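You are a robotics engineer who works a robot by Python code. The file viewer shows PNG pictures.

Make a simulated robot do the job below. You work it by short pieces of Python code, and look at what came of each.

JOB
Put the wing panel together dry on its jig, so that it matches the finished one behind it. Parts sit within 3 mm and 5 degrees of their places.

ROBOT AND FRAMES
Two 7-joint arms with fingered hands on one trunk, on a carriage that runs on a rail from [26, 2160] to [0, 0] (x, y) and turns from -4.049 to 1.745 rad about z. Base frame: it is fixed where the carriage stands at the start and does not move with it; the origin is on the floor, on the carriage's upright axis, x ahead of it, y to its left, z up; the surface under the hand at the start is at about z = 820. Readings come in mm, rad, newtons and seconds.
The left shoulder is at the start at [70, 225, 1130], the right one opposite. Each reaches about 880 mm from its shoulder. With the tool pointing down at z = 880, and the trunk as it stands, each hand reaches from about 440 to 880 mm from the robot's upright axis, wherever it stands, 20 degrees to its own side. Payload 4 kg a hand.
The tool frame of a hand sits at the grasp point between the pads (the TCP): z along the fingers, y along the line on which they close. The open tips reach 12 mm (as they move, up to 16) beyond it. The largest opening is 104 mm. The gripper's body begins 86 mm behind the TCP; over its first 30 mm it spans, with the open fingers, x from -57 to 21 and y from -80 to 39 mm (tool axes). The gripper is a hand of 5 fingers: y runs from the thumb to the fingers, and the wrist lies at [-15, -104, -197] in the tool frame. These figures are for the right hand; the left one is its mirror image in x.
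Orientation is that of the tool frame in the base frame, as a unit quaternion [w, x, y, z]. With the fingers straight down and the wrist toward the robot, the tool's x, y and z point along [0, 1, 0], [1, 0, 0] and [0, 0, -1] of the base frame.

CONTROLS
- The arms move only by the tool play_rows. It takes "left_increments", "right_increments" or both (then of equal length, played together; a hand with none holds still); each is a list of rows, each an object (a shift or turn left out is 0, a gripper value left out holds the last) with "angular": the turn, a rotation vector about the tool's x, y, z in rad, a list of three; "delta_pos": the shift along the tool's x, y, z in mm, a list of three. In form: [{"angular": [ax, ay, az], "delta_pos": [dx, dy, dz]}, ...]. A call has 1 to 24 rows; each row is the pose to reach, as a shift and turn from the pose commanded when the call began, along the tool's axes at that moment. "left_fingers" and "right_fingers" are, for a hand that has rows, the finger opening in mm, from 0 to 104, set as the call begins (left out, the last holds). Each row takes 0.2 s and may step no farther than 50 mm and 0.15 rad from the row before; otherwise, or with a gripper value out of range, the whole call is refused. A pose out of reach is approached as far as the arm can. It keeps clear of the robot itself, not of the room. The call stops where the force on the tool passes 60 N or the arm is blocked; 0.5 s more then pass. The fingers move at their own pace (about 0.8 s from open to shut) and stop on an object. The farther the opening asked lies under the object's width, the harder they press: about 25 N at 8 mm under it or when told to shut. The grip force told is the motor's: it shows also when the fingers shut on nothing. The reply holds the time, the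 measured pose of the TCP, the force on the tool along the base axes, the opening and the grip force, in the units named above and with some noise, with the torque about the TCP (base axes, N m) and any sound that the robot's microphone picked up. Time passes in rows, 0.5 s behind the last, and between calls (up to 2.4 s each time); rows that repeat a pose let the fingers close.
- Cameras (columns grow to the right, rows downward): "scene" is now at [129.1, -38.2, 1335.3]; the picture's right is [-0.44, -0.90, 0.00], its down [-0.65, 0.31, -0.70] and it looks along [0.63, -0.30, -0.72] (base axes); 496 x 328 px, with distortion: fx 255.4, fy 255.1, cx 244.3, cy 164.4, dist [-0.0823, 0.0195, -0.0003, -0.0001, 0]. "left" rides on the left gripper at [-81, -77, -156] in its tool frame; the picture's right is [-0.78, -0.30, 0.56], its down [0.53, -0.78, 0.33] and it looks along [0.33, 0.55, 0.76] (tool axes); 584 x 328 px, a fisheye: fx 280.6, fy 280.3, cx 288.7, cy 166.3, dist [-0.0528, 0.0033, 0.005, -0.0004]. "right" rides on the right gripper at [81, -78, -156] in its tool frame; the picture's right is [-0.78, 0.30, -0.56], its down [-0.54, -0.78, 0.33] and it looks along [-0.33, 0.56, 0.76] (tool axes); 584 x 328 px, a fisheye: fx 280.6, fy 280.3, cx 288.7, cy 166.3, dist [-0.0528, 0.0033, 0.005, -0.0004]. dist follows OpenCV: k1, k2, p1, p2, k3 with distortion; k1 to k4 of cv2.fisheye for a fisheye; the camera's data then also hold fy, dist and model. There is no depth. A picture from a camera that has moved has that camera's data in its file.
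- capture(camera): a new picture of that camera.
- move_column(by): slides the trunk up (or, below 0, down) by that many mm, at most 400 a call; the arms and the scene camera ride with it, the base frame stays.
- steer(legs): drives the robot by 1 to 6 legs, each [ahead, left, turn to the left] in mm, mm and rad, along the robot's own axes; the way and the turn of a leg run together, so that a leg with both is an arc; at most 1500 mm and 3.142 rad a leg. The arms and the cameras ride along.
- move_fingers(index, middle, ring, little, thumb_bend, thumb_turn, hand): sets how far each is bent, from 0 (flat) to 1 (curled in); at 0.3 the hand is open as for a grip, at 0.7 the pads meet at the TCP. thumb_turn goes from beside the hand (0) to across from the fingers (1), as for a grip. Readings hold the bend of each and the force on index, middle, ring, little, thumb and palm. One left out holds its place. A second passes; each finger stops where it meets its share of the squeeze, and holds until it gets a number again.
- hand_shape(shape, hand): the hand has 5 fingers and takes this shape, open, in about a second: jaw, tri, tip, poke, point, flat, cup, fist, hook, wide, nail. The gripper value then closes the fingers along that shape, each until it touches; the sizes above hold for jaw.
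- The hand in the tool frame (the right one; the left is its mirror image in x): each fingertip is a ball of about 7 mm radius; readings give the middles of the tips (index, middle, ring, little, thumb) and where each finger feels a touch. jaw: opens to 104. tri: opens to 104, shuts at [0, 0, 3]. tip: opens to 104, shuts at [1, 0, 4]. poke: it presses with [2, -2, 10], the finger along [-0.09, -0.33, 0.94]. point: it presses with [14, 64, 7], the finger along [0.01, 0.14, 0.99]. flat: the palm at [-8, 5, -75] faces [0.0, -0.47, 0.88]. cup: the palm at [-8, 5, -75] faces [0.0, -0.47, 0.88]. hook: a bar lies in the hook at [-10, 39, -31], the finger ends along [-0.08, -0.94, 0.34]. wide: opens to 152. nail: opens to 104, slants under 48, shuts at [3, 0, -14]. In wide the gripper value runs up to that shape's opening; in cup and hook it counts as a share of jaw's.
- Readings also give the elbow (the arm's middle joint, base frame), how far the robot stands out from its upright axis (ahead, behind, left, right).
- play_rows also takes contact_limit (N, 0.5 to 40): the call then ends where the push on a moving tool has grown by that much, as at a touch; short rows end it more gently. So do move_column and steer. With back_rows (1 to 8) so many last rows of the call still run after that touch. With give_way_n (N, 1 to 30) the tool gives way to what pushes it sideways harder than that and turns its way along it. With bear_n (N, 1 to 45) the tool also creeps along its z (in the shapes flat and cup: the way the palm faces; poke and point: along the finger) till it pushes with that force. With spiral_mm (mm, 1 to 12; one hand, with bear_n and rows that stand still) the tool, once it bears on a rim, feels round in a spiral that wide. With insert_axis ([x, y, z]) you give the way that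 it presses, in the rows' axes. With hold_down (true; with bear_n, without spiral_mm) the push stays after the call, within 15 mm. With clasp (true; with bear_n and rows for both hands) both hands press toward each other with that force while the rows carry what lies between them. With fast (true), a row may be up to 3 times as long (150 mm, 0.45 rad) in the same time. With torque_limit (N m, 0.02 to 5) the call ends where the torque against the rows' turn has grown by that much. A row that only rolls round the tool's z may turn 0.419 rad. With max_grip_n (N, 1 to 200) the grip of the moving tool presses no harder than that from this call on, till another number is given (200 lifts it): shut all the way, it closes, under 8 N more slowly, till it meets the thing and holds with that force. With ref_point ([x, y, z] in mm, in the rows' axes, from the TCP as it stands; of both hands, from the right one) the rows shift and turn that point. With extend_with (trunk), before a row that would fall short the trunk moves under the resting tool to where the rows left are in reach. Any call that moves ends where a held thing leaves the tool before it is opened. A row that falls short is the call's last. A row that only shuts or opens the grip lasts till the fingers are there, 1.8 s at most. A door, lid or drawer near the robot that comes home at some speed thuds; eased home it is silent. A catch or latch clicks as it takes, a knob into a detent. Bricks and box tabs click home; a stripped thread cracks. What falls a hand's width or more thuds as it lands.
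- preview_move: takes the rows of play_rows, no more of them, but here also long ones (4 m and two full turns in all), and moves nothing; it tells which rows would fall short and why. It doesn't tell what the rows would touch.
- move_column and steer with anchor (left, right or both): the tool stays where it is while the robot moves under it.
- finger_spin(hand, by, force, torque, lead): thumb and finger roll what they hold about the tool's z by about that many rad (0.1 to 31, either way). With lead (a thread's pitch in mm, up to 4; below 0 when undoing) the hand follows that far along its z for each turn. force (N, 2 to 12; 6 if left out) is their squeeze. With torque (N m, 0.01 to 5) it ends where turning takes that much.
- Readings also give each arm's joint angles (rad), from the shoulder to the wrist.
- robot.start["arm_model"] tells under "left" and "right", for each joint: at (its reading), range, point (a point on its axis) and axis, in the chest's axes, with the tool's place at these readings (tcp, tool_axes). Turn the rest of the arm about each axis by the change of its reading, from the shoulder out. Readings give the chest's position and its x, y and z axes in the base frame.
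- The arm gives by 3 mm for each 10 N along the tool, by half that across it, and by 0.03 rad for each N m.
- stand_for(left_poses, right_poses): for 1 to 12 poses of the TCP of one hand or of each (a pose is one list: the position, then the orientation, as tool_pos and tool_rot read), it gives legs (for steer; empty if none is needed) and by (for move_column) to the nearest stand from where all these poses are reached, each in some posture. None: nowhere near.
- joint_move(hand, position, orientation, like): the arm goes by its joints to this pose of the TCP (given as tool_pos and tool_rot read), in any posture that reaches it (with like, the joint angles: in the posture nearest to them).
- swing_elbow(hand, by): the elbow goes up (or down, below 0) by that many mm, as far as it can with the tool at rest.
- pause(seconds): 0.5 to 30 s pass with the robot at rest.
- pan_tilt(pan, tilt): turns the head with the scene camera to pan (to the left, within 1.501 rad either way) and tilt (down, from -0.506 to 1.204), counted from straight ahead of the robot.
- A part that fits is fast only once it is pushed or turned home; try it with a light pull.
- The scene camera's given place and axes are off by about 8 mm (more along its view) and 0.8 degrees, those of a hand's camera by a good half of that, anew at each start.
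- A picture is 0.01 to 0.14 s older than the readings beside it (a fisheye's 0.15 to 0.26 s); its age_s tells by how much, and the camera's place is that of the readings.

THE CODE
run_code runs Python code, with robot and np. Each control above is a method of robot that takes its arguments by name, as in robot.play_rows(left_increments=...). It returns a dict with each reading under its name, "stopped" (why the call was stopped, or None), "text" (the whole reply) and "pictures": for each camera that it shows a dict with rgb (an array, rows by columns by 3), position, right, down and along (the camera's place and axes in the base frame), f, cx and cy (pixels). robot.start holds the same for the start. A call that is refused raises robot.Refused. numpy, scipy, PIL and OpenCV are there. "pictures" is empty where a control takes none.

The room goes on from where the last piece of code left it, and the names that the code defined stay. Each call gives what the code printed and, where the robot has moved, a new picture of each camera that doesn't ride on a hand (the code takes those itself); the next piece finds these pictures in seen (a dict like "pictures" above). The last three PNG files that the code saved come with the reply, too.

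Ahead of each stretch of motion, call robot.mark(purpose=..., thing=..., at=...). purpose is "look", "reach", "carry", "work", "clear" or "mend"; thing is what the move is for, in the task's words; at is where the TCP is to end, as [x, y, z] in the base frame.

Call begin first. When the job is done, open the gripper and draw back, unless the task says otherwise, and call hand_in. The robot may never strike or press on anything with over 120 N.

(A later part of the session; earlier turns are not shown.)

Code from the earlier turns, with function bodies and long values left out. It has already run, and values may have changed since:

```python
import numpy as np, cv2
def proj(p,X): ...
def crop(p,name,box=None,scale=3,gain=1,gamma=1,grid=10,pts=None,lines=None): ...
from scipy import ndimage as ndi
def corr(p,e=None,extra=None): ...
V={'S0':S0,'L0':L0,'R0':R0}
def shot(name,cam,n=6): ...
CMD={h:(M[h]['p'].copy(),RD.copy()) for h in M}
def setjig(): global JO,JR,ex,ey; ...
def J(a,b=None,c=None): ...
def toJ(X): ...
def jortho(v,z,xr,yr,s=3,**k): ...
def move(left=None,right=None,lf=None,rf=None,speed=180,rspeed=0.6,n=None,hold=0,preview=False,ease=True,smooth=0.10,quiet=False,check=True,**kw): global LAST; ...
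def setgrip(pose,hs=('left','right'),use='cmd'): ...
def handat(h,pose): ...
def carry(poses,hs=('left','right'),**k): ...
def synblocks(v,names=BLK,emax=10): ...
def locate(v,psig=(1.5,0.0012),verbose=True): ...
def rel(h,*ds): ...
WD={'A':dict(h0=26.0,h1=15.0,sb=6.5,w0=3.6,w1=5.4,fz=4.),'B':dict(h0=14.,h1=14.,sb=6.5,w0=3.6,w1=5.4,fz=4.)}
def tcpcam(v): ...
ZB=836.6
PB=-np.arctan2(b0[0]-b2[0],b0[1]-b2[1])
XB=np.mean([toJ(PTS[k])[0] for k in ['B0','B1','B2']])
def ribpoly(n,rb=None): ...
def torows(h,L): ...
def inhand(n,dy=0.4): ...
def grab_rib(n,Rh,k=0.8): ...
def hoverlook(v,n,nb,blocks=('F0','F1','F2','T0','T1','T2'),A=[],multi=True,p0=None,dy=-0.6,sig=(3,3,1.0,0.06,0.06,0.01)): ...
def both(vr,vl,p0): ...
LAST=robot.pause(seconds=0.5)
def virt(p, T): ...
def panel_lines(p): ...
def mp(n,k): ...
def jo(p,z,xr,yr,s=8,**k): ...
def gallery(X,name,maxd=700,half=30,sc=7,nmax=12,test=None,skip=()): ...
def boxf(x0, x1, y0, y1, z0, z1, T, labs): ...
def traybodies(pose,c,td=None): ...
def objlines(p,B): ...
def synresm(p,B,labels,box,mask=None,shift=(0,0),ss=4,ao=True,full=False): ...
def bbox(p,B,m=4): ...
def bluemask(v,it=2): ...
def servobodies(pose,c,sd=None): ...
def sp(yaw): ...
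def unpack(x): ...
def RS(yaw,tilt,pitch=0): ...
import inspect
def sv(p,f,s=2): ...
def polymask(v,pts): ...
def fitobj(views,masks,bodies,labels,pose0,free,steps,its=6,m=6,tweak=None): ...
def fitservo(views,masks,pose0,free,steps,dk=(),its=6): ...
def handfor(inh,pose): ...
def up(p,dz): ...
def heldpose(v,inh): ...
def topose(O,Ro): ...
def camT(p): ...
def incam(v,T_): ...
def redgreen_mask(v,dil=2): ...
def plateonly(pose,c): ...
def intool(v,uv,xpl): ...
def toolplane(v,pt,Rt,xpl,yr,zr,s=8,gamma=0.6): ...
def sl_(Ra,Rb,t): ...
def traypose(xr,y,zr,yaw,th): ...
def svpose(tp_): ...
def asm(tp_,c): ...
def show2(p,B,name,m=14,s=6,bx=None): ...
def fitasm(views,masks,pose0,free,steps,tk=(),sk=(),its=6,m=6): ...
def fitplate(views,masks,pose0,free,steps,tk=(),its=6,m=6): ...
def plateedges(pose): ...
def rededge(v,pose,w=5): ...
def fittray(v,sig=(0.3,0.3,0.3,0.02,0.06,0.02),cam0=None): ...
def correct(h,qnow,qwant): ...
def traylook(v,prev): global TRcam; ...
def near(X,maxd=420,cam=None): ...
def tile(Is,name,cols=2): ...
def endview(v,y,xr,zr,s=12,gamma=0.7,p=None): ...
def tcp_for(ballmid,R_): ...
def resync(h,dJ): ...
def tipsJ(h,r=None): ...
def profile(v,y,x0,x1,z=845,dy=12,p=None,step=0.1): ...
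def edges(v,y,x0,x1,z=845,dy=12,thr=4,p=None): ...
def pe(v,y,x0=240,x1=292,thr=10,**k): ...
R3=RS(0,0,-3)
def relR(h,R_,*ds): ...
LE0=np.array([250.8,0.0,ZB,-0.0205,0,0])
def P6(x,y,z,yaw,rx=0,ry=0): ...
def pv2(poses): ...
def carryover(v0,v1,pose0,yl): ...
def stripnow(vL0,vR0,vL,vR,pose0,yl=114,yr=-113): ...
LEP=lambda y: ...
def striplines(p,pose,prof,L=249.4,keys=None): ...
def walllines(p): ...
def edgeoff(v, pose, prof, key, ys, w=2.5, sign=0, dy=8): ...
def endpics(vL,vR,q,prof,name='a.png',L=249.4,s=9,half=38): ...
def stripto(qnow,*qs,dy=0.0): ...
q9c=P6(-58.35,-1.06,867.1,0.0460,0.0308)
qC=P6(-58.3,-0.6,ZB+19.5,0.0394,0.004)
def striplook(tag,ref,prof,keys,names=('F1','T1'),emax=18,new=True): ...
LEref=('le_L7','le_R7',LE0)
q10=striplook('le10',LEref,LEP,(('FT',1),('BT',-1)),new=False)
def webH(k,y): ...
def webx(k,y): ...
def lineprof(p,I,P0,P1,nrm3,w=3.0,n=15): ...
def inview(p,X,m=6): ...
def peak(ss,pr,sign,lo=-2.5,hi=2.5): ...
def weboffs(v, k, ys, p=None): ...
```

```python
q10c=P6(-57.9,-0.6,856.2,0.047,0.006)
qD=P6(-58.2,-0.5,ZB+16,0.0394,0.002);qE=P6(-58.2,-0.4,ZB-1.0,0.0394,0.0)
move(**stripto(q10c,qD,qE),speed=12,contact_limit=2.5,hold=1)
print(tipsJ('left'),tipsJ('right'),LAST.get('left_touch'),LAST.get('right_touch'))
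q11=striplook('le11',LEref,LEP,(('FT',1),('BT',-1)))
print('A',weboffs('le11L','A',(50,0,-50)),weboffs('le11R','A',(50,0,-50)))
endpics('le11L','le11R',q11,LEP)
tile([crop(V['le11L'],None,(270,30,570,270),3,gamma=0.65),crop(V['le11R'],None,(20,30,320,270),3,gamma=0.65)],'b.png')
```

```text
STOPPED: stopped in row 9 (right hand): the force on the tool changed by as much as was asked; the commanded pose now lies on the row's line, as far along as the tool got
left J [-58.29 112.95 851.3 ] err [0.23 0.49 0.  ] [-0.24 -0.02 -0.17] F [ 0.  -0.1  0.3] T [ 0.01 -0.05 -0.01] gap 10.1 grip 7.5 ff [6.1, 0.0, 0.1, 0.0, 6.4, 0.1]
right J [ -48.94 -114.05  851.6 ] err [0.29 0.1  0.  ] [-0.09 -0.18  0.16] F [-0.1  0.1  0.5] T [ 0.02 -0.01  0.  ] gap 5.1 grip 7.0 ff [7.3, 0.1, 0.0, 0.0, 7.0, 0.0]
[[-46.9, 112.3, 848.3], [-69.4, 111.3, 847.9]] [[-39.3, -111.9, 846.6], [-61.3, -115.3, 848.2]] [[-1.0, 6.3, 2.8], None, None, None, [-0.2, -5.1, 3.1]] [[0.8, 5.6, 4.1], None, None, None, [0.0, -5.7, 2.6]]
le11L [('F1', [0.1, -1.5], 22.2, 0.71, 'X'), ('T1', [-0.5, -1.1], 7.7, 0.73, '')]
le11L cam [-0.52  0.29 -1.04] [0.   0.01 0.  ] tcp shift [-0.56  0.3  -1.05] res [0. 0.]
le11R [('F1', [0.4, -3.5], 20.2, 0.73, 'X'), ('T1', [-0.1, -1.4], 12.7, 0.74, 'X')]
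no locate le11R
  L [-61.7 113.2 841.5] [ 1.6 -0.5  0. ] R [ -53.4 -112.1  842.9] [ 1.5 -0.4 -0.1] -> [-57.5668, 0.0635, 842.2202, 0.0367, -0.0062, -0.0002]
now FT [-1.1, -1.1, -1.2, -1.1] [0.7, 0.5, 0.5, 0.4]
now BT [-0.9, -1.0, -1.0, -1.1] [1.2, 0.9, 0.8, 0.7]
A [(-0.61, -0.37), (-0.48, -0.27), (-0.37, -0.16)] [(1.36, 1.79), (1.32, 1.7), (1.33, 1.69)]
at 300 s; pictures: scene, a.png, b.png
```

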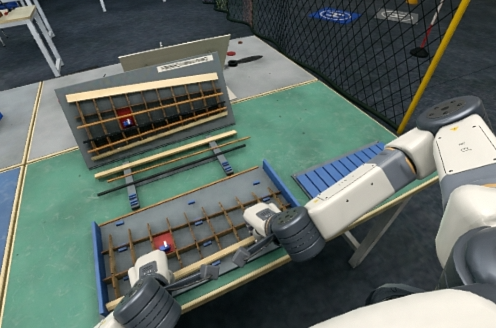

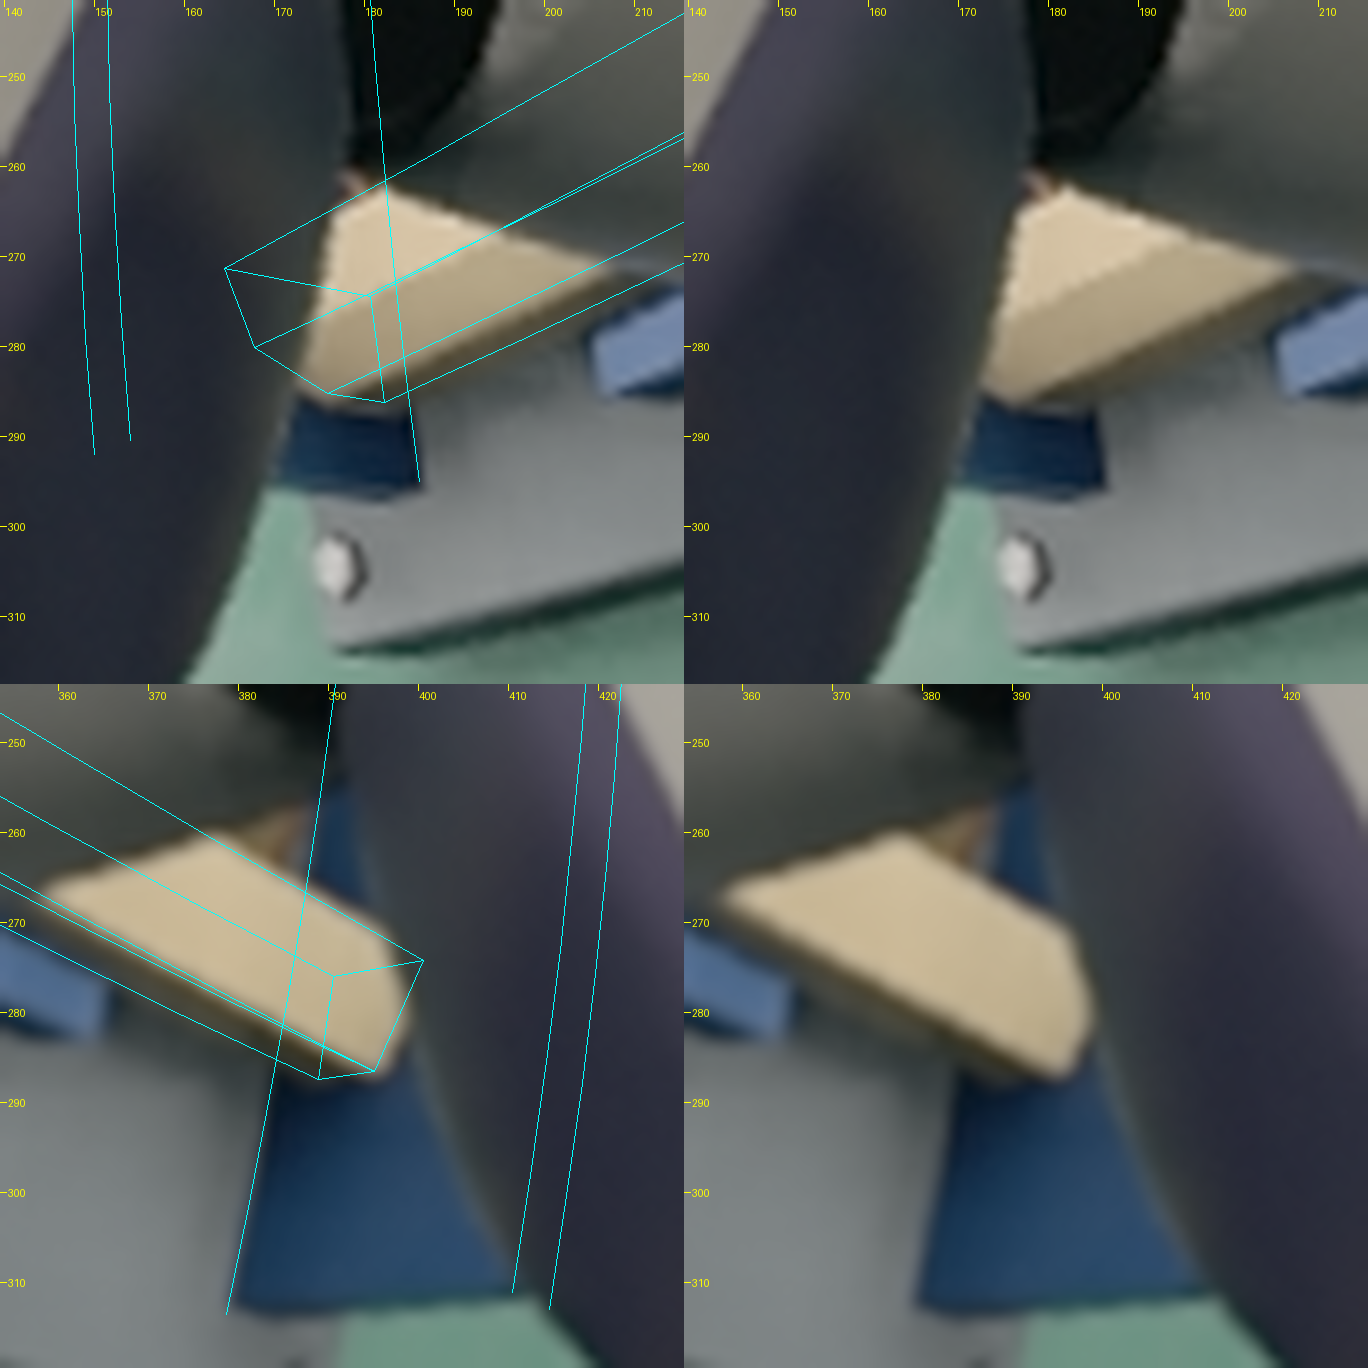

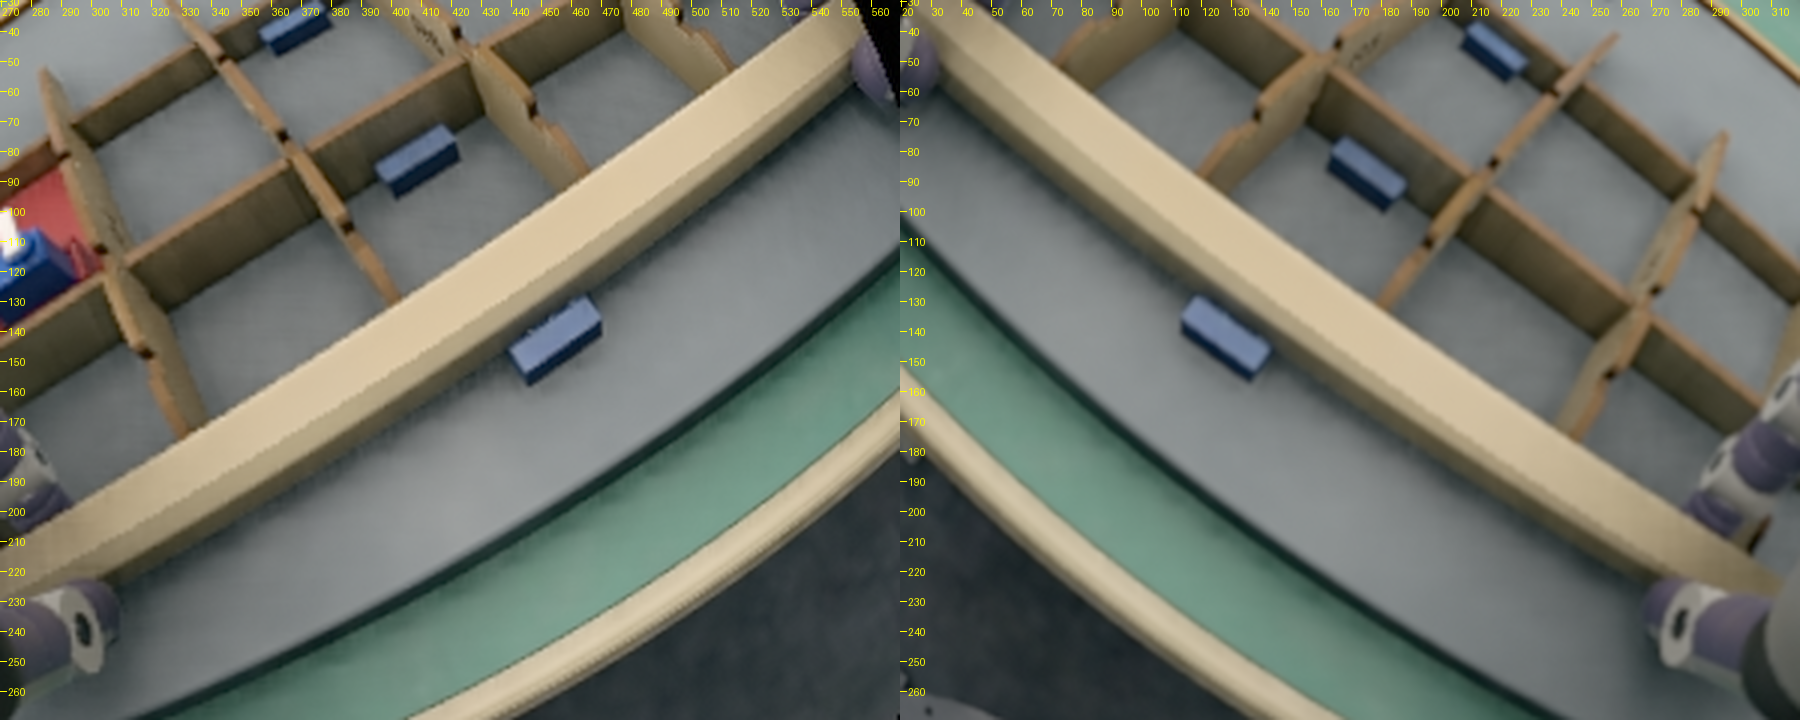

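```python
move(left=rel('left',(0,0,0.8),(0.1,0,0.3),(0.1,0,-6.5)),right=rel('right',(0.3,0,1.0),(1.3,0,0.5),(1.2,0,-6.8)),speed=7,contact_limit=2.5,hold=1,smooth=0.0)
print(tipsJ('left'),tipsJ('right'),LAST.get('left_touch'),LAST.get('right_touch'))
q12=striplook('le12',LEref,LEP,(('FT',1),('BT',-1)))
print('A',weboffs('le12L','A',(50,0,-50)),weboffs('le12R','A',(50,0,-50)))
endpics('le12L','le12R',q12,LEP)
tile([crop(V['le12L'],None,(270,30,570,270),3,gamma=0.65),crop(V['le12R'],None,(20,30,320,270),3,gamma=0.65)],'b.png')
```

```text
STOPPED: stopped in row 8 (left hand): the force on the tool changed by as much as was asked; the commanded pose now lies on the row's line, as far along as the tool got
left J [-58.09 113.05 847.2 ] err [0.33 0.6  0.  ] [-0.24 -0.02 -0.17] F [-0.7 -1.1  0.3] T [-0.04  0.02  0.01] gap 10.2 grip 7.1 ff [6.3, 0.0, 0.0, 0.1, 7.1, 0.0]
right J [ -47.53 -114.93  847.3 ] err [ 0.47 -0.78 -0.01] [-0.09 -0.18  0.16] F [0.4 0.3 0.6] T [-0.05 -0.04 -0.05] gap 5.1 grip 7.0 ff [7.2, 0.0, 0.1, 0.1, 7.3, 0.0]
[[-46.7, 112.4, 844.2], [-69.2, 111.4, 843.8]] [[-37.8, -112.8, 842.3], [-59.9, -116.2, 843.9]] [[-0.9, 7.0, 3.2], None, None, None, [-1.8, -5.8, 3.5]] [[1.1, 6.2, 4.3], None, None, None, [0.2, -7.1, 4.4]]
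le12L [('F1', [-0.8, -0.3], 22.0, 0.75, 'X')]
no locate le12L
le12R [('F1', [0.5, -0.2], 22.1, 0.73, 'X'), ('T1', [0.3, 0.0], 15.0, 0.76, 'X')]
no locate le12R
  L [-61.4 113.7 838.3] [ 1.6 -0.6  0.1] R [ -54.1 -113.7  837.1] [ 1.5 -0.3 -0.1] -> [-57.7564, -0.4969, 837.7264, 0.0322, 0.0052, 0.0006]
now FT [-0.7, -0.3, 0.0, 0.6] [-0.5, -0.3, 0.0, 0.2]
now BT [-0.4, 0.0, 0.3, 0.8] [0.0, 0.1, 0.3, 0.5]
A [(0.23, 0.56), (0.5, 0.81), (0.78, 1.02)] [(0.05, 0.57), (-0.11, 0.37), (-0.15, 0.26)]
at 302 s; pictures: scene, a.png, b.png
```

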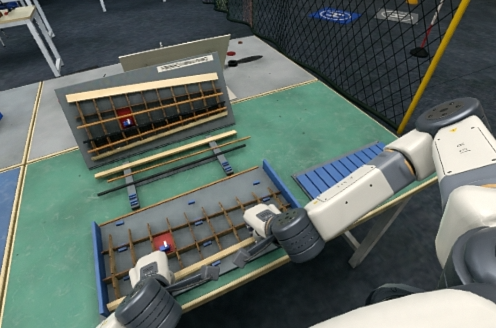

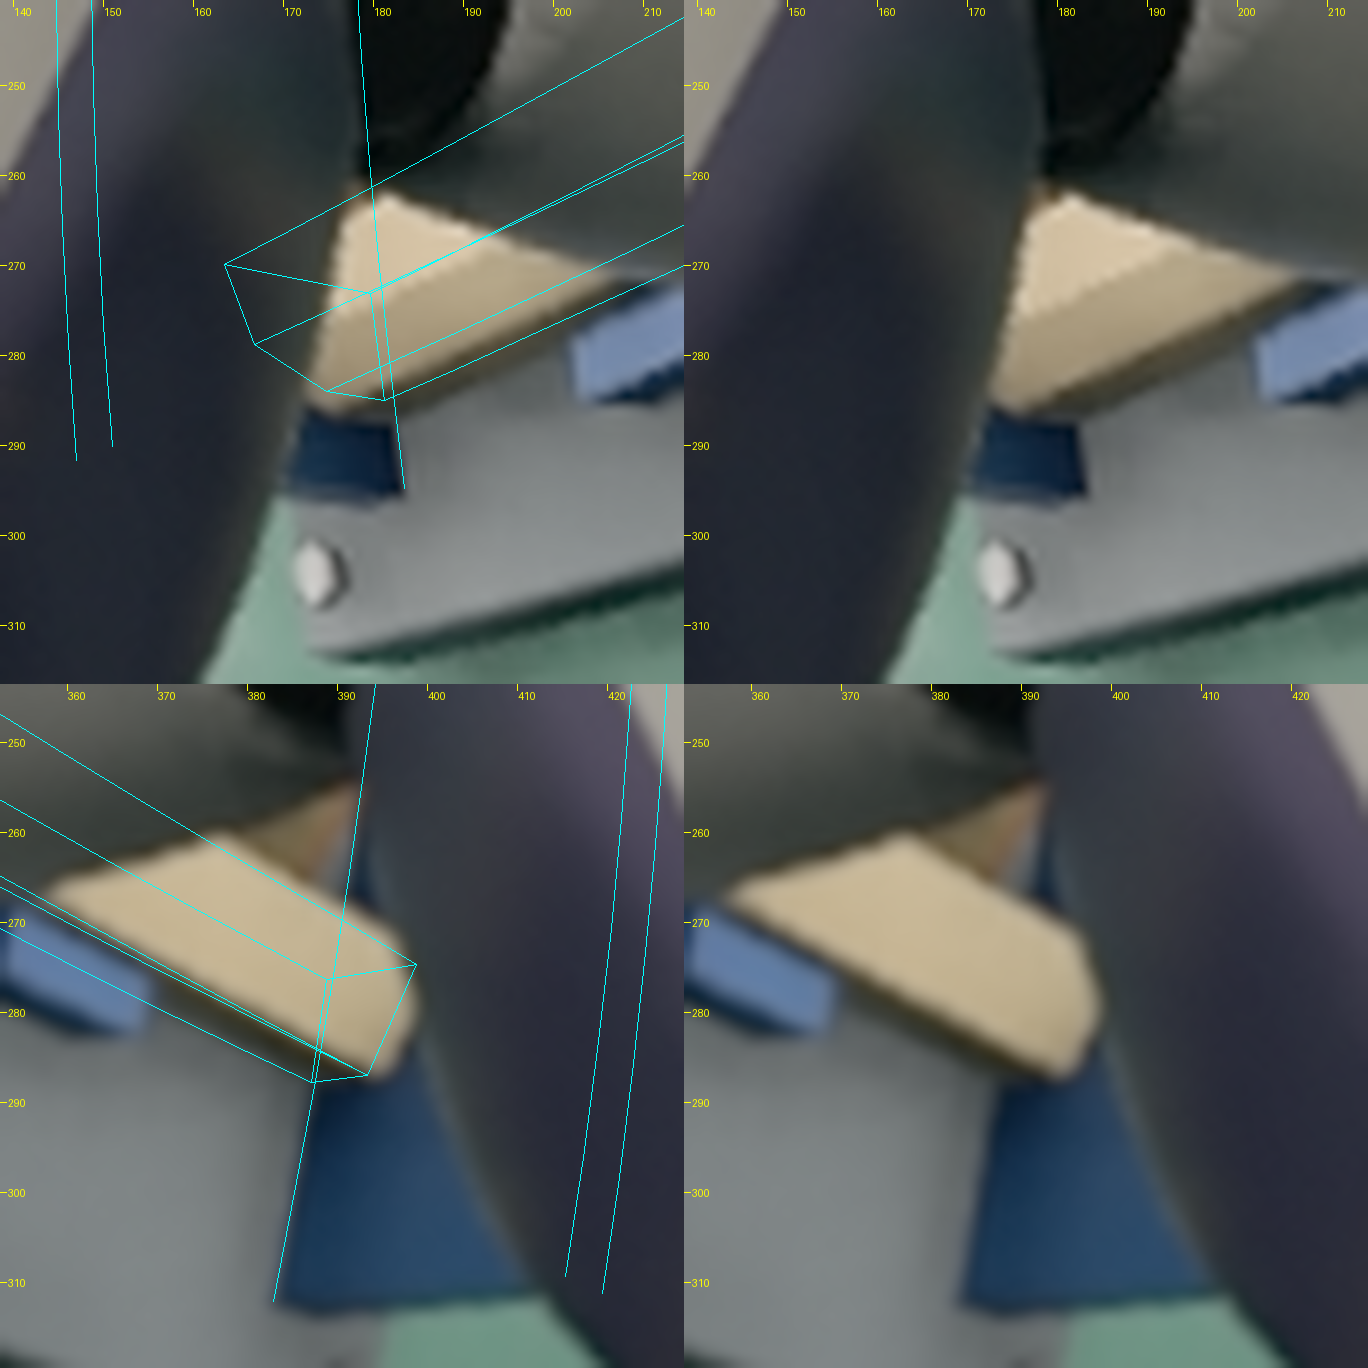

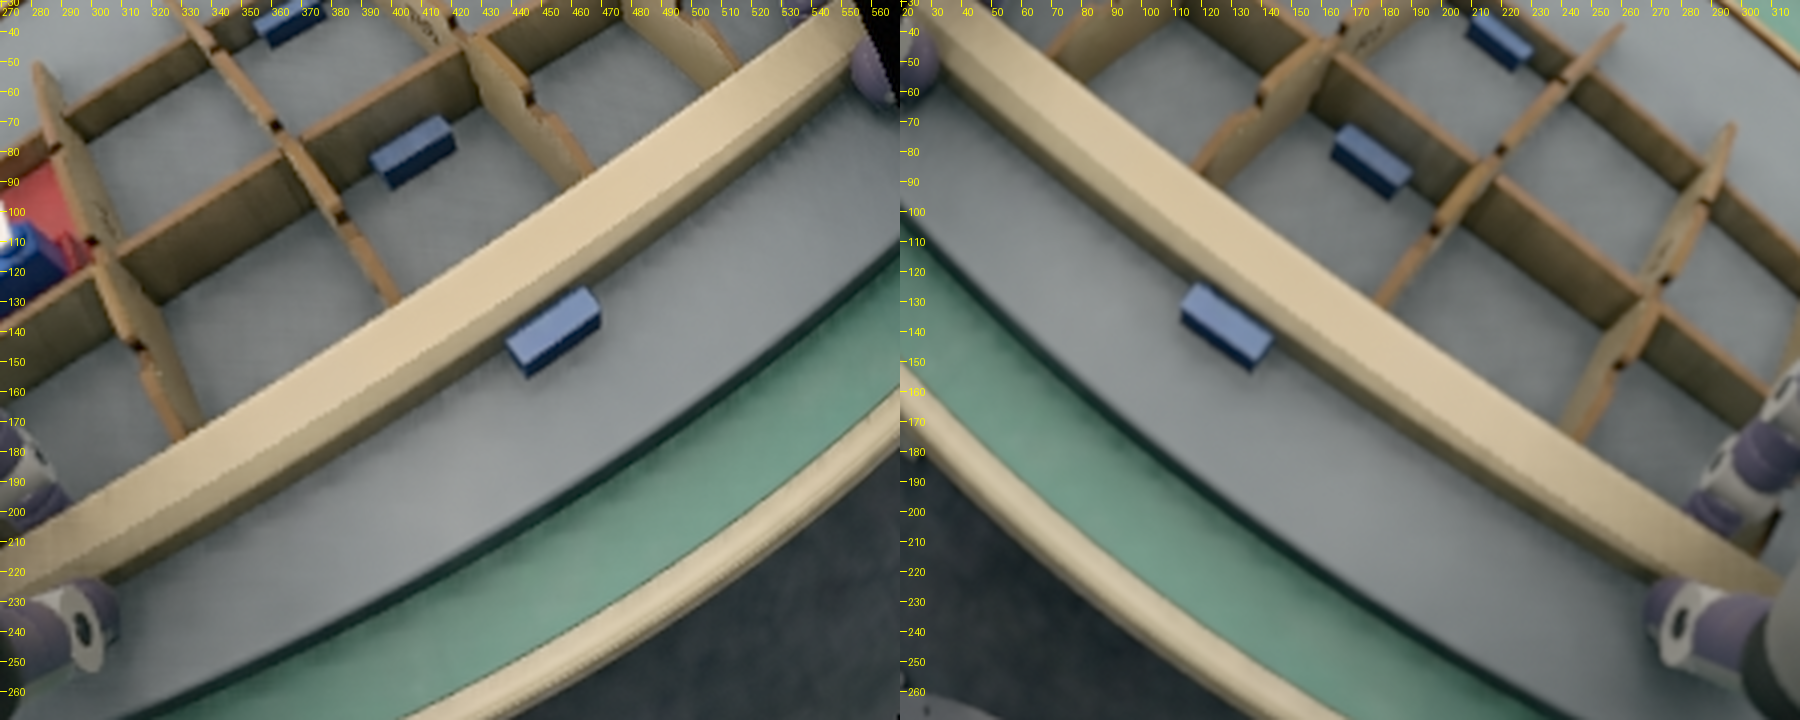

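```python
robot.mark(purpose='clear',thing='leading edge',at=(CMD['right'][0]+[0,0,55]).tolist())
move(left=rel('left',(0,0,0.5)),right=rel('right',(0,0,0.5)),lf=18,rf=18,n=2)
print(tipsJ('left'),tipsJ('right'))
SY=190
hL=J(287.3,SY,864);hR=J(287.3,-SY,864)
pL_=rel('left',(0,0,20),(4,2,58))+[(J(230,SY-8,915),R3),(hL+[0,0,24],R3),(hL,R3)]
pR_=rel('right',(0,0,20),(4,-2,58))+[(J(230,-SY+8,915),R3),(hR+[0,0,24],R3),(hR,R3)]
print(robot.preview_move(left_increments=torows('left',pL_+[(hL-[0,0,23],R3)]),right_increments=torows('right',pR_+[(hR-[0,0,23],R3)]))['text'])
print(np.round(ribpoly(1),1).tolist());print(np.round(ribpoly(10),1).tolist())
```

```text
left J [-58.59 112.44 847.6 ] err [-0.16 -0.01 -0.1 ] [-0.24 -0.02 -0.17] F [-0.6  0.2 -0.3] T [ 0.02 -0.01  0.  ] gap 17.1 grip 0.0 ff [0.1, 0.0, 0.0, 0.0, 0.3, 0.1]
right J [ -47.42 -115.13  847.4 ] err [ 0.57 -0.98 -0.41] [-0.09 -0.18  0.16] F [-0.4 -0.7  0.5] T [ 0.01  0.04 -0.01] gap 22.2 grip 0.0 ff [0.0, 0.0, 0.0, 0.1, 0.5, 0.0]
[[-43.2, 112.1, 845.0], [-72.5, 111.9, 844.7]] [[-31.3, -114.2, 844.7], [-68.1, -116.6, 842.8]]
every row is in reach
left fingertips at the last pose, as now bent (base frame): [[745.0, 109.0, 837.0], [725.0, 119.0, 898.0], [722.0, 135.0, 905.0], [721.0, 147.0, 910.0], [715.0, 110.0, 837.0]]
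right fingertips at the last pose, as now bent (base frame): [[740.0, -268.0, 839.0], [718.0, -277.0, 890.0], [714.0, -293.0, 896.0], [712.0, -304.0, 903.0], [704.0, -268.0, 838.0]]
[[-54.0, 0.0], [-2.1, 0.0], [-2.1, 7.0], [2.1, 7.0], [2.1, 0.0], [76.8, 0.0], [76.8, 7.0], [81.0, 7.0], [81.0, 0.0], [128.3, 0.0], [128.3, 8.0], [78.9, 22.1], [51.0, 27.7], [51.0, 24.3], [45.0, 24.3], [45.0, 28.7], [24.0, 31.4], [4.4, 32.3], [4.4, 27.0], [-4.4, 27.0], [-4.4, 32.3], [-16.2, 31.9], [-29.5, 30.5], [-29.5, 26.2], [-35.5, 26.2], [-35.5, 29.1], [-54.0, 22.4]]
[[-36.3, 0.0], [-2.1, 0.0], [-2.1, 7.0], [2.1, 7.0], [2.1, 0.0], [51.4, 0.0], [51.4, 7.0], [55.6, 7.0], [55.6, 0.0], [86.0, 0.0], [86.0, 6.2], [53.5, 14.9], [34.3, 18.5], [34.3, 15.1], [28.4, 15.1], [28.4, 19.5], [15.7, 21.3], [4.4, 21.8], [4.4, 16.5], [-4.4, 16.5], [-4.4, 21.8], [-10.9, 21.6], [-18.7, 20.8], [-18.7, 16.4], [-24.7, 16.4], [-24.7, 19.3], [-36.3, 15.2]]
at 304 s; pictures: scene
```

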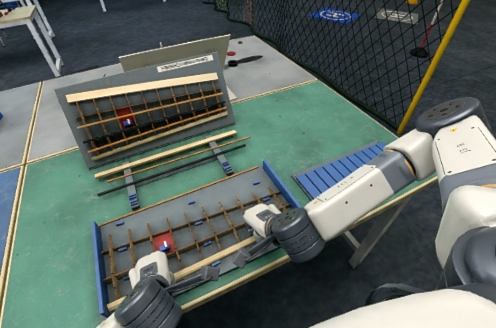

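```python
robot.mark(purpose='reach',thing='carbon spar',at=J(287.3,-SY,842).tolist())
move(left=pL_,right=pR_,speed=170,hold=2)
print(tipsJ('left'),tipsJ('right'))
print(LAST['right_joint angles'],LAST['right_elbow'],LAST['left_joint angles'],LAST['left_elbow'])
shot('sp_L0','left',8);shot('sp_R0','right',8);shot('sp_S0','scene',10)
sv(V['sp_S0'],'c.png',3)
tile([jortho('sp_L0',841,(265,345),(20,270),5),jortho('sp_R0',841,(265,345),(-290,-40),5)],'b.png',1)
for v,y in [('sp_L0',225),('sp_L0',170),('sp_L0',110),('sp_L0',40),('sp_R0',-40),('sp_R0',-110),('sp_R0',-170),('sp_R0',-225)]: pe(v,y,272,345,z=841,thr=8)
```

```text
left J [287.39 188.76 863.5 ] err [ 0.09 -1.24 -0.5 ] [-0.14  0.08 -0.02] F [-0.2 -0.6 -1.2] T [0.01 0.   0.  ] gap 19.1 grip 0.1 ff [0.1, 0.0, 0.0, 0.0, 0.1, 0.1]
right J [ 287.45 -190.38  864.  ] err [ 0.15 -0.38  0.  ] [0.02 0.08 0.23] F [-1.5  0.1  0.6] T [-0.04 -0.03  0.03] gap 20.1 grip 0.2 ff [0.0, 0.0, 0.0, 0.0, 0.1, 0.0]
[[303.4, 188.5, 860.0], [270.7, 188.8, 860.0]] [[303.6, -190.2, 861.2], [270.8, -190.9, 860.6]]
[1.457, 0.628, -1.979, 1.168, 1.026, -0.578, 1.002] [353.2, -408.5, 1197.5] [0.909, 0.246, -0.874, 1.098, 0.374, -1.072, 0.663] [341.3, 292.6, 1042.1]
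   sp_L0 225 0.601 [(292.5, 6), (316.9, -5), (325.0, -7), (336.8, -4), (339.5, -7)]
   sp_L0 170 0.601 [(279.9, -16), (282.2, 18), (289.8, 25), (322.4, -13), (325.1, 64), (330.1, -52), (340.5, -4), (343.9, -5)]
   sp_L0 110 0.601 [(272.3, -13), (273.3, 38), (275.8, -8), (280.0, -23), (282.3, 51), (290.1, 16), (291.4, -8), (321.3, -14), (323.9, 68), (329.0, -50), (344.2, -6)]
   sp_L0 40 0.601 [(272.4, -19), (273.4, 39), (276.5, -10), (280.2, -21), (282.6, 45), (290.2, 22), (291.5, -16), (319.9, -17), (322.7, 72), (327.6, -51), (339.9, -4), (344.0, -5)]
   sp_R0 -40 0.605 [(273.2, -19), (274.7, 25), (277.9, -8), (281.8, -18), (284.1, 31), (291.9, 16), (320.3, -11), (322.8, 55), (328.0, -37), (344.2, -4)]
   sp_R0 -110 0.605 [(273.0, -20), (274.6, 22), (277.1, -6), (281.6, -18), (284.0, 34), (291.8, 8), (318.4, -10), (321.0, 55), (326.2, -35), (343.2, -4), (344.1, -4)]
   sp_R0 -170 0.605 [(281.4, -9), (283.9, 13), (291.4, 13), (316.9, -7), (319.3, 53), (324.6, -36), (344.1, -4)]
   sp_R0 -225 0.605 [(315.4, -13), (318.1, 35), (323.4, -13), (326.8, -7), (340.1, -8)]
at 307 s; pictures: scene, c.png, b.png
```

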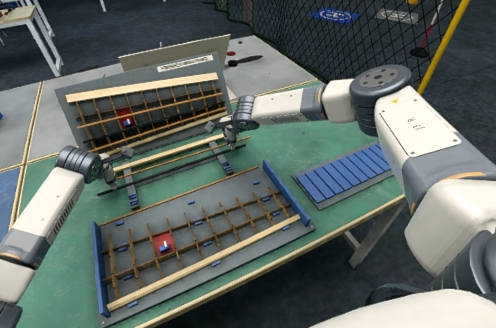

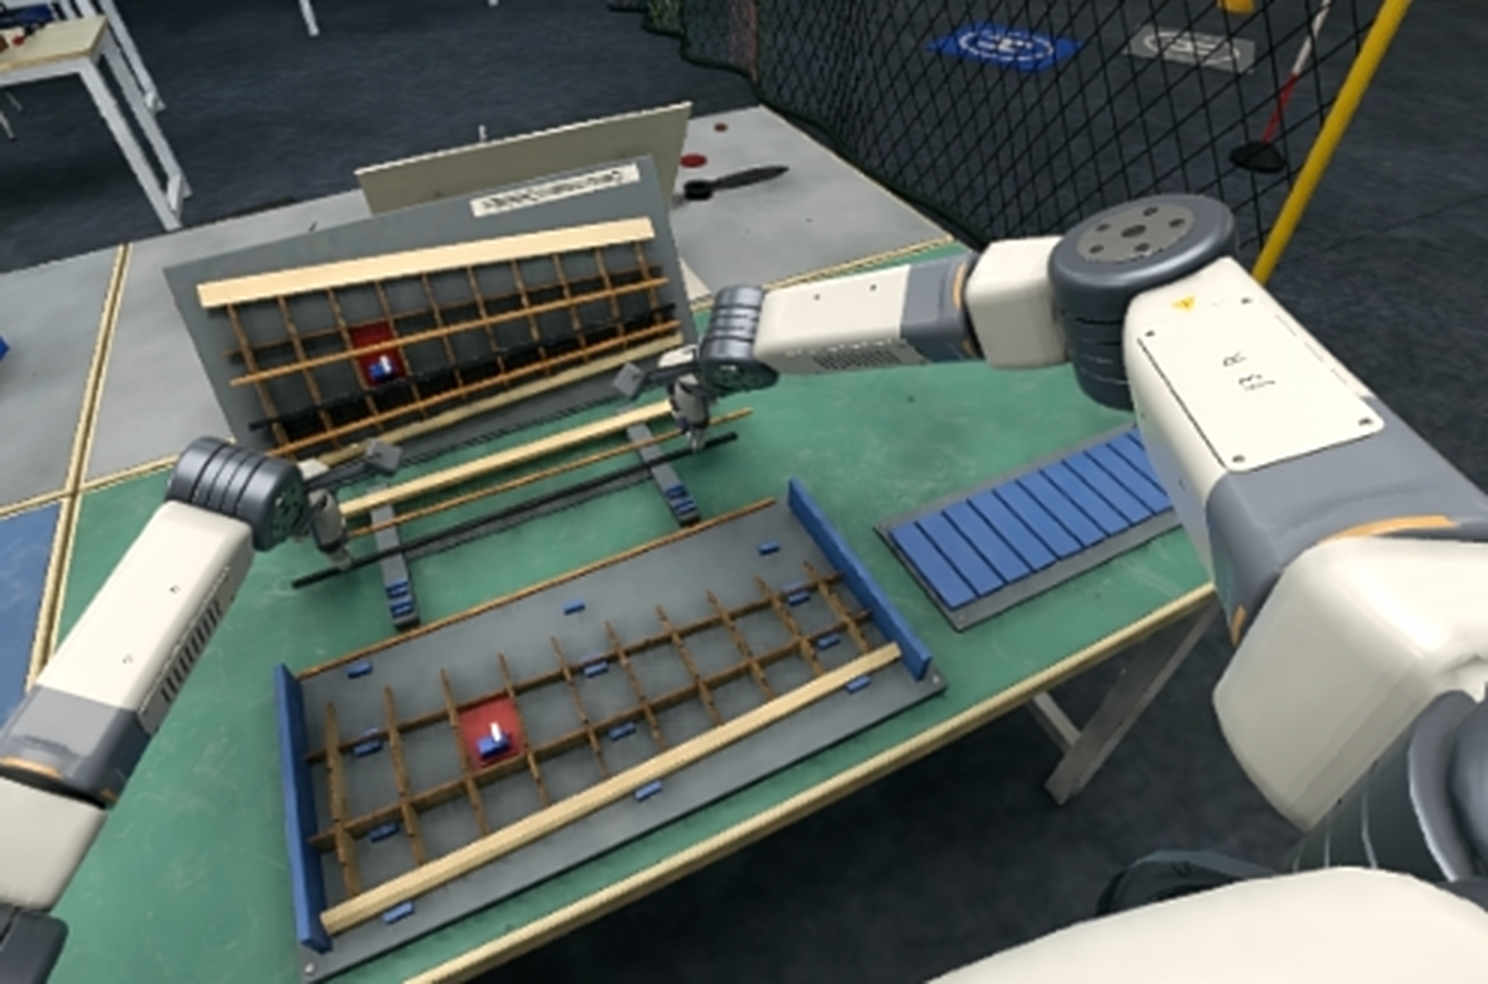

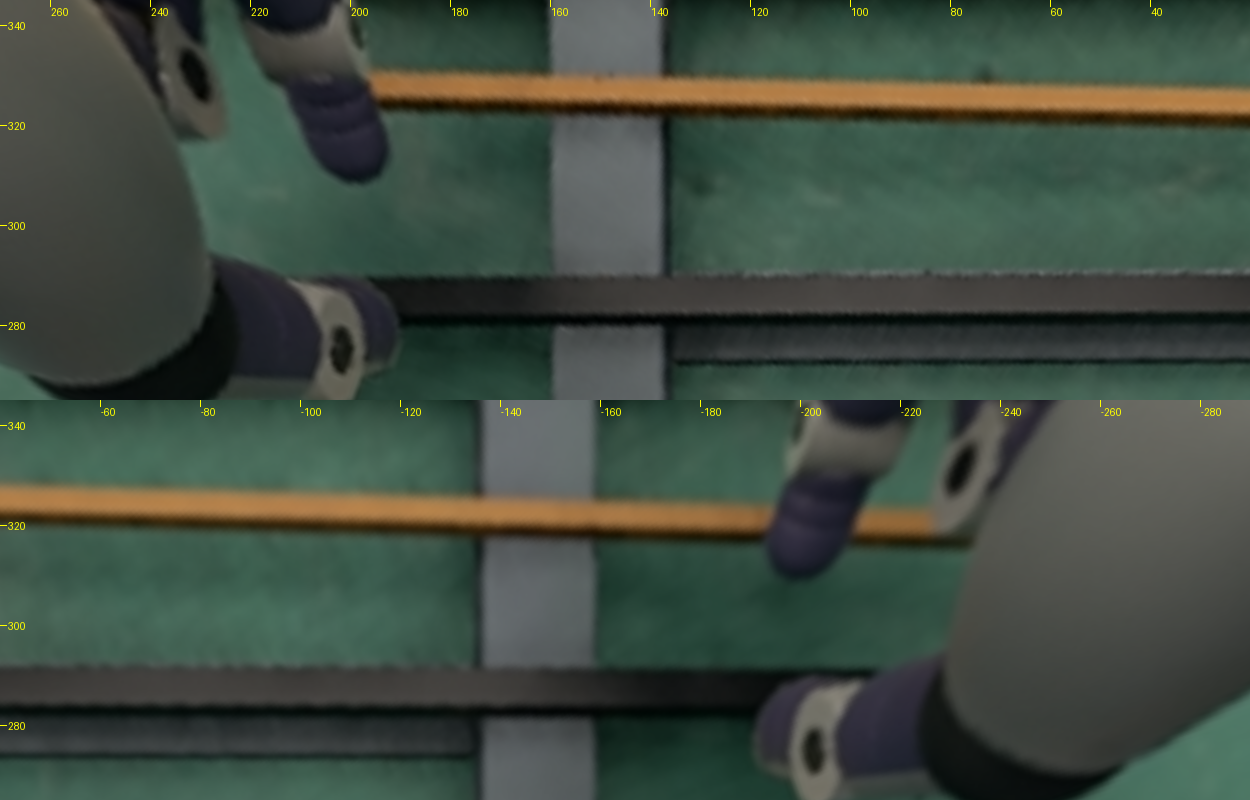

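```python
move(left=rel('left',(-0.8,0.6,-22.2)),right=rel('right',(0.3,0,-22.7)),speed=25,hold=1,contact_limit=3)
print(tipsJ('left'),tipsJ('right'))
shot('sp_L1','left',8);shot('sp_R1','right',8)
def balls(v):
    return np.round([toJ(V[v]['tp']+V[v]['tR']@V[v]['tips'][i]) for i in (0,4)],1).tolist()
pt=tcpcam('sp_L1');print(type(pt))
for v,y in [('sp_L1',170),('sp_L1',110),('sp_R1',-110),('sp_R1',-170)]: pe(v,y,272,300,z=840.6,thr=8);pe(v,y,272,300,z=840.6,thr=8,p=tcpcam(v))
```

```text
left J [288.17 189.97 841.9 ] err [ 1.67 -0.63  0.1 ] [ 0.02  0.08 -0.01] F [0.5 0.2 0.6] T [ 0.01 -0.01  0.03] gap 19.1 grip 0.0 ff [0.0, 0.1, 0.1, 0.0, 0.1, 0.1]
right J [ 288.73 -188.86  841.9 ] err [1.13 1.14 0.6 ] [0.02 0.08 0.23] F [-0.2  0.1  0.3] T [-0.02  0.   -0.01] gap 20.1 grip 0.1 ff [0.0, 0.0, 0.1, 0.0, 0.0, 0.0]
[[304.2, 189.8, 838.4], [271.5, 190.0, 838.4]] [[304.9, -188.7, 839.1], [272.1, -189.4, 838.5]]
<class 'tuple'>
   sp_L1 170 0.526 [(281.0, -15), (283.8, 16), (291.4, 20)]
Traceback (most recent call last):
  File "code228", line 7, in <module>
    for v,y in [('sp_L1',170),('sp_L1',110),('sp_R1',-110),('sp_R1',-170)]: pe(v,y,272,300,z=840.6,thr=8);pe(v,y,272,300,z=840.6,thr=8,p=tcpcam(v))
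                                                                                                          ~~^^^^^^^^^^^^^^^^^^^^^^^^^^^^^^^^^^^^^^^
  File "code213", line 7, in pe
    e,s=edges(v,y,x0,x1,dy=8,thr=thr,**k);print('  ',v,y,s,[(float(a),b) for a,b in e])
        ~~~~~^^^^^^^^^^^^^^^^^^^^^^^^^^^^
  File "code212", line 10, in edges
    xs_,P_,c=profile(v,y,x0,x1,z,dy,p);g=np.gradient(ndi.gaussian_filter1d(P_,3,axis=0),axis=0)/0.1;m=np.linalg.norm(g,axis=1);out=[]
             ~~~~~~~^^^^^^^^^^^^^^^^^^
  File "code212", line 4, in profile
    p=p or corr(V[v]);xs_=np.arange(x0,x1,step);I=np.asarray(p['rgb'],np.float32);acc=0
                                                             ~^^^^^^^
TypeError: tuple indices must be integers or slices, not str
at 309 s; pictures: scene
```

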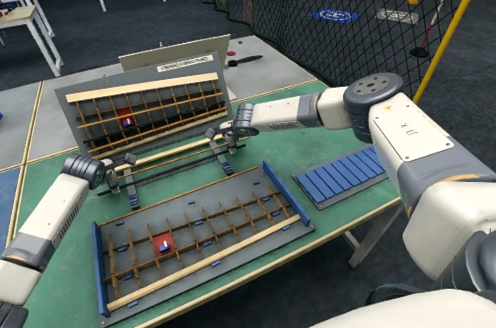

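```python
move(left=rel('left',(-0.3,0,-0.3)),right=rel('right',(-0.6,0,-0.7)),lf=0,rf=0,n=4,max_grip_n=7,hold=1)
print(tipsJ('left'),tipsJ('right'),LAST.get('left_touch'),LAST.get('right_touch'))
shot('sp_L2','left',8);shot('sp_R2','right',8)
for v,y in [('sp_L2',168),('sp_L2',110),('sp_L2',0),('sp_R2',0),('sp_R2',-110),('sp_R2',-168)]: pe(v,y,272,300,z=840.6,thr=8)
tile([jortho('sp_L2',840.6,(265,310),(20,270),5),jortho('sp_R2',840.6,(265,310),(-270,-20),5)],'b.png',1)
sv(V['sp_L2'],'a.png')
```

```text
left J [286.48 189.44 841.7 ] err [ 0.28 -1.16  0.2 ] [-0.14  0.08  0.06] F [0.1 0.2 0.1] T [0.   0.   0.05] gap 4.7 grip 6.9 ff [6.8, 0.0, 0.0, 0.0, 6.8, 0.1]
right J [ 287.44 -189.68  842.2 ] err [0.44 0.32 1.6 ] [-0.07  0.    0.31] F [ 0.1 -0.4  0.9] T [-0.01 -0.02  0.  ] gap 5.9 grip 6.9 ff [6.2, 0.0, 0.0, 0.0, 6.1, 0.0]
[[294.0, 188.1, 838.4], [275.9, 189.5, 838.0]] [[295.6, -188.1, 837.9], [277.5, -188.2, 839.9]] [[-1.8, 2.8, 3.6], None, None, None, [1.5, -4.6, 3.3]] [[2.3, 3.9, 3.9], None, None, None, [1.1, -4.3, 2.6]]
   sp_L2 168 0.544 [(279.2, -19), (282.0, 15), (289.6, 26)]
   sp_L2 110 0.544 [(272.3, 9), (275.0, -9), (279.2, -25), (282.0, 48), (288.4, -7), (289.8, 22)]
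   sp_L2 0 0.544 [(272.3, 11), (275.0, -9), (276.1, -9), (279.3, -18), (282.2, 33), (288.3, -6), (289.7, 46)]
   sp_R2 0 0.541 [(272.8, -19), (274.2, 31), (278.0, -8), (281.7, -17), (284.6, 26), (292.1, 21)]
   sp_R2 -110 0.541 [(272.8, -26), (274.2, 29), (277.5, -8), (281.9, -19), (284.7, 34), (292.4, 15)]
   sp_R2 -168 0.541 [(282.0, -8), (284.9, 13), (292.4, 14)]
at 311 s; pictures: scene, b.png, a.png
```

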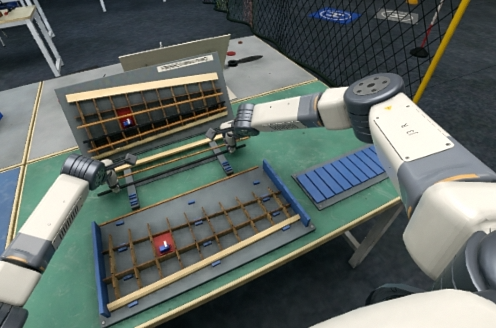

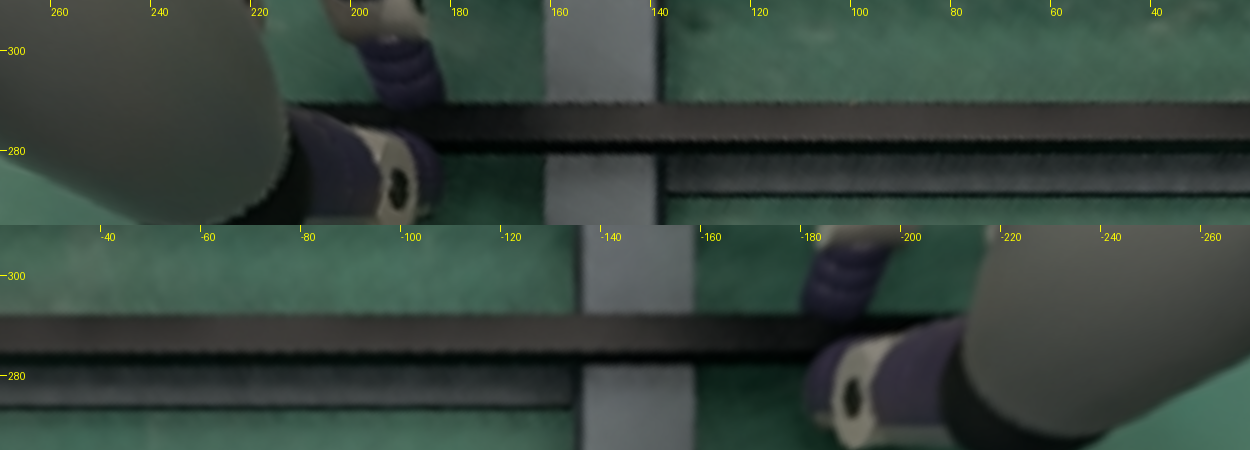

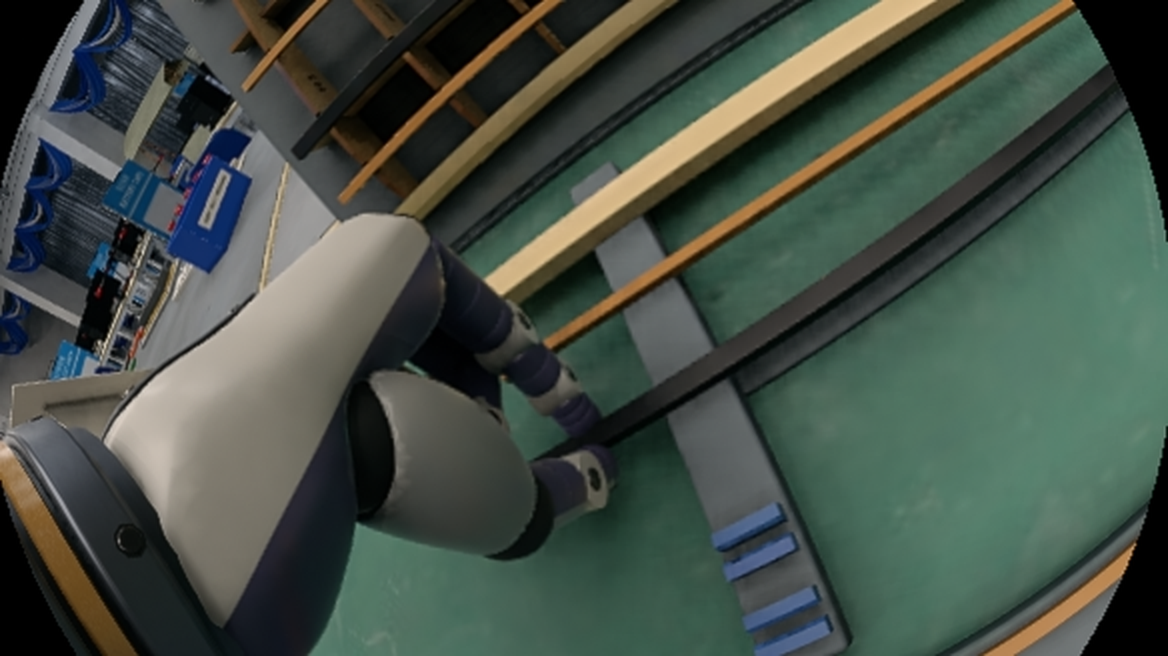

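```python
resync('left',(0.3,-0.8,0));resync('right',(0.4,0.3,0.7))
SP0=P6(286.2,0,ZB,0.003);setgrip(SP0)
SPP=lambda y:{'FB':(-3.9,0),'FT':(-3.9,4.3),'BT':(3.9,4.3),'BB':(3.9,0)}
SPref=('sp_L2','sp_R2',SP0,189,-189)
for k,sg_ in (('FT',1),('BT',1)): print('ref',k,edgeoff('sp_L2',SP0,SPP,k,(168,110,50,0),sign=sg_,w=3),edgeoff('sp_R2',SP0,SPP,k,(0,-50,-110,-168),sign=sg_,w=3))
SLP=(WD['A']['h0']-WD['A']['h1'])/498.6
SPF=P6(0,0,ZB+webH('A',0),0,SLP)
pS=[up(SP0,24),P6(245,1,888,0.003,0.005),P6(45,4,897,0,SLP),P6(0,4.5,SPF[2]+30,0,SLP),P6(0,4.5,SPF[2]+13,0,SLP)]
print(pv2(pS+[SPF]))
robot.mark(purpose='carry',thing='carbon spar',at=handat('right',SPF)[0].tolist())
carry(pS,speed=140,hold=2)
print(tipsJ('left'),tipsJ('right'),LAST.get('left_touch'),LAST.get('right_touch'))
shot('sp3L','left',8);shot('sp3R','right',8);shot('sp3S','scene',8)
sv(V['sp3L'],'a.png');sv(V['sp3R'],'b.png');sv(V['sp3S'],'c.png')
```

```text
ref FT [0.0, -0.2, -0.2, -0.2] [2.1, 2.0, 1.9, 2.0]
ref BT [-0.2, -0.2, -0.4, -0.6] [1.8, 1.8, 1.8, 1.6]
every row is in reach
left fingertips at the last pose, as now bent (base frame): [[451.0, 114.0, 862.0], [438.0, 122.0, 924.0], [434.0, 139.0, 931.0], [434.0, 151.0, 936.0], [433.0, 116.0, 862.0]]
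right fingertips at the last pose, as now bent (base frame): [[445.0, -263.0, 853.0], [431.0, -274.0, 914.0], [426.0, -291.0, 921.0], [427.0, -302.0, 925.0], [427.0, -264.0, 854.0]]
left J [ -0.23 194.86 878.2 ] err [-1.1   0.73 -1.82] [-0.21 -0.07 -0.06] F [-0.4 -3.6  0.6] T [ 0.   -0.01  0.02] gap 4.8 grip 7.1 ff [6.8, 0.1, 0.0, 0.0, 6.8, 0.1]
right J [  -0.04 -185.57  870.1 ] err [-0.67 -0.31 -0.64] [-0.06 -0.08  0.35] F [ 0.7  3.1 -0.6] T [0.01 0.04 0.  ] gap 5.9 grip 6.7 ff [6.1, 0.0, 0.0, 0.0, 6.1, 0.0]
[[7.3, 193.6, 874.9], [-11.2, 194.0, 874.8]] [[7.7, -184.2, 868.0], [-9.9, -183.8, 866.2]] [[-1.3, 3.4, 4.4], None, None, None, [-1.1, -5.5, 2.6]] [[0.7, 2.2, 3.0], None, None, None, [1.1, -5.0, 2.1]]
at 315 s; pictures: scene, a.png, b.png, c.png
```

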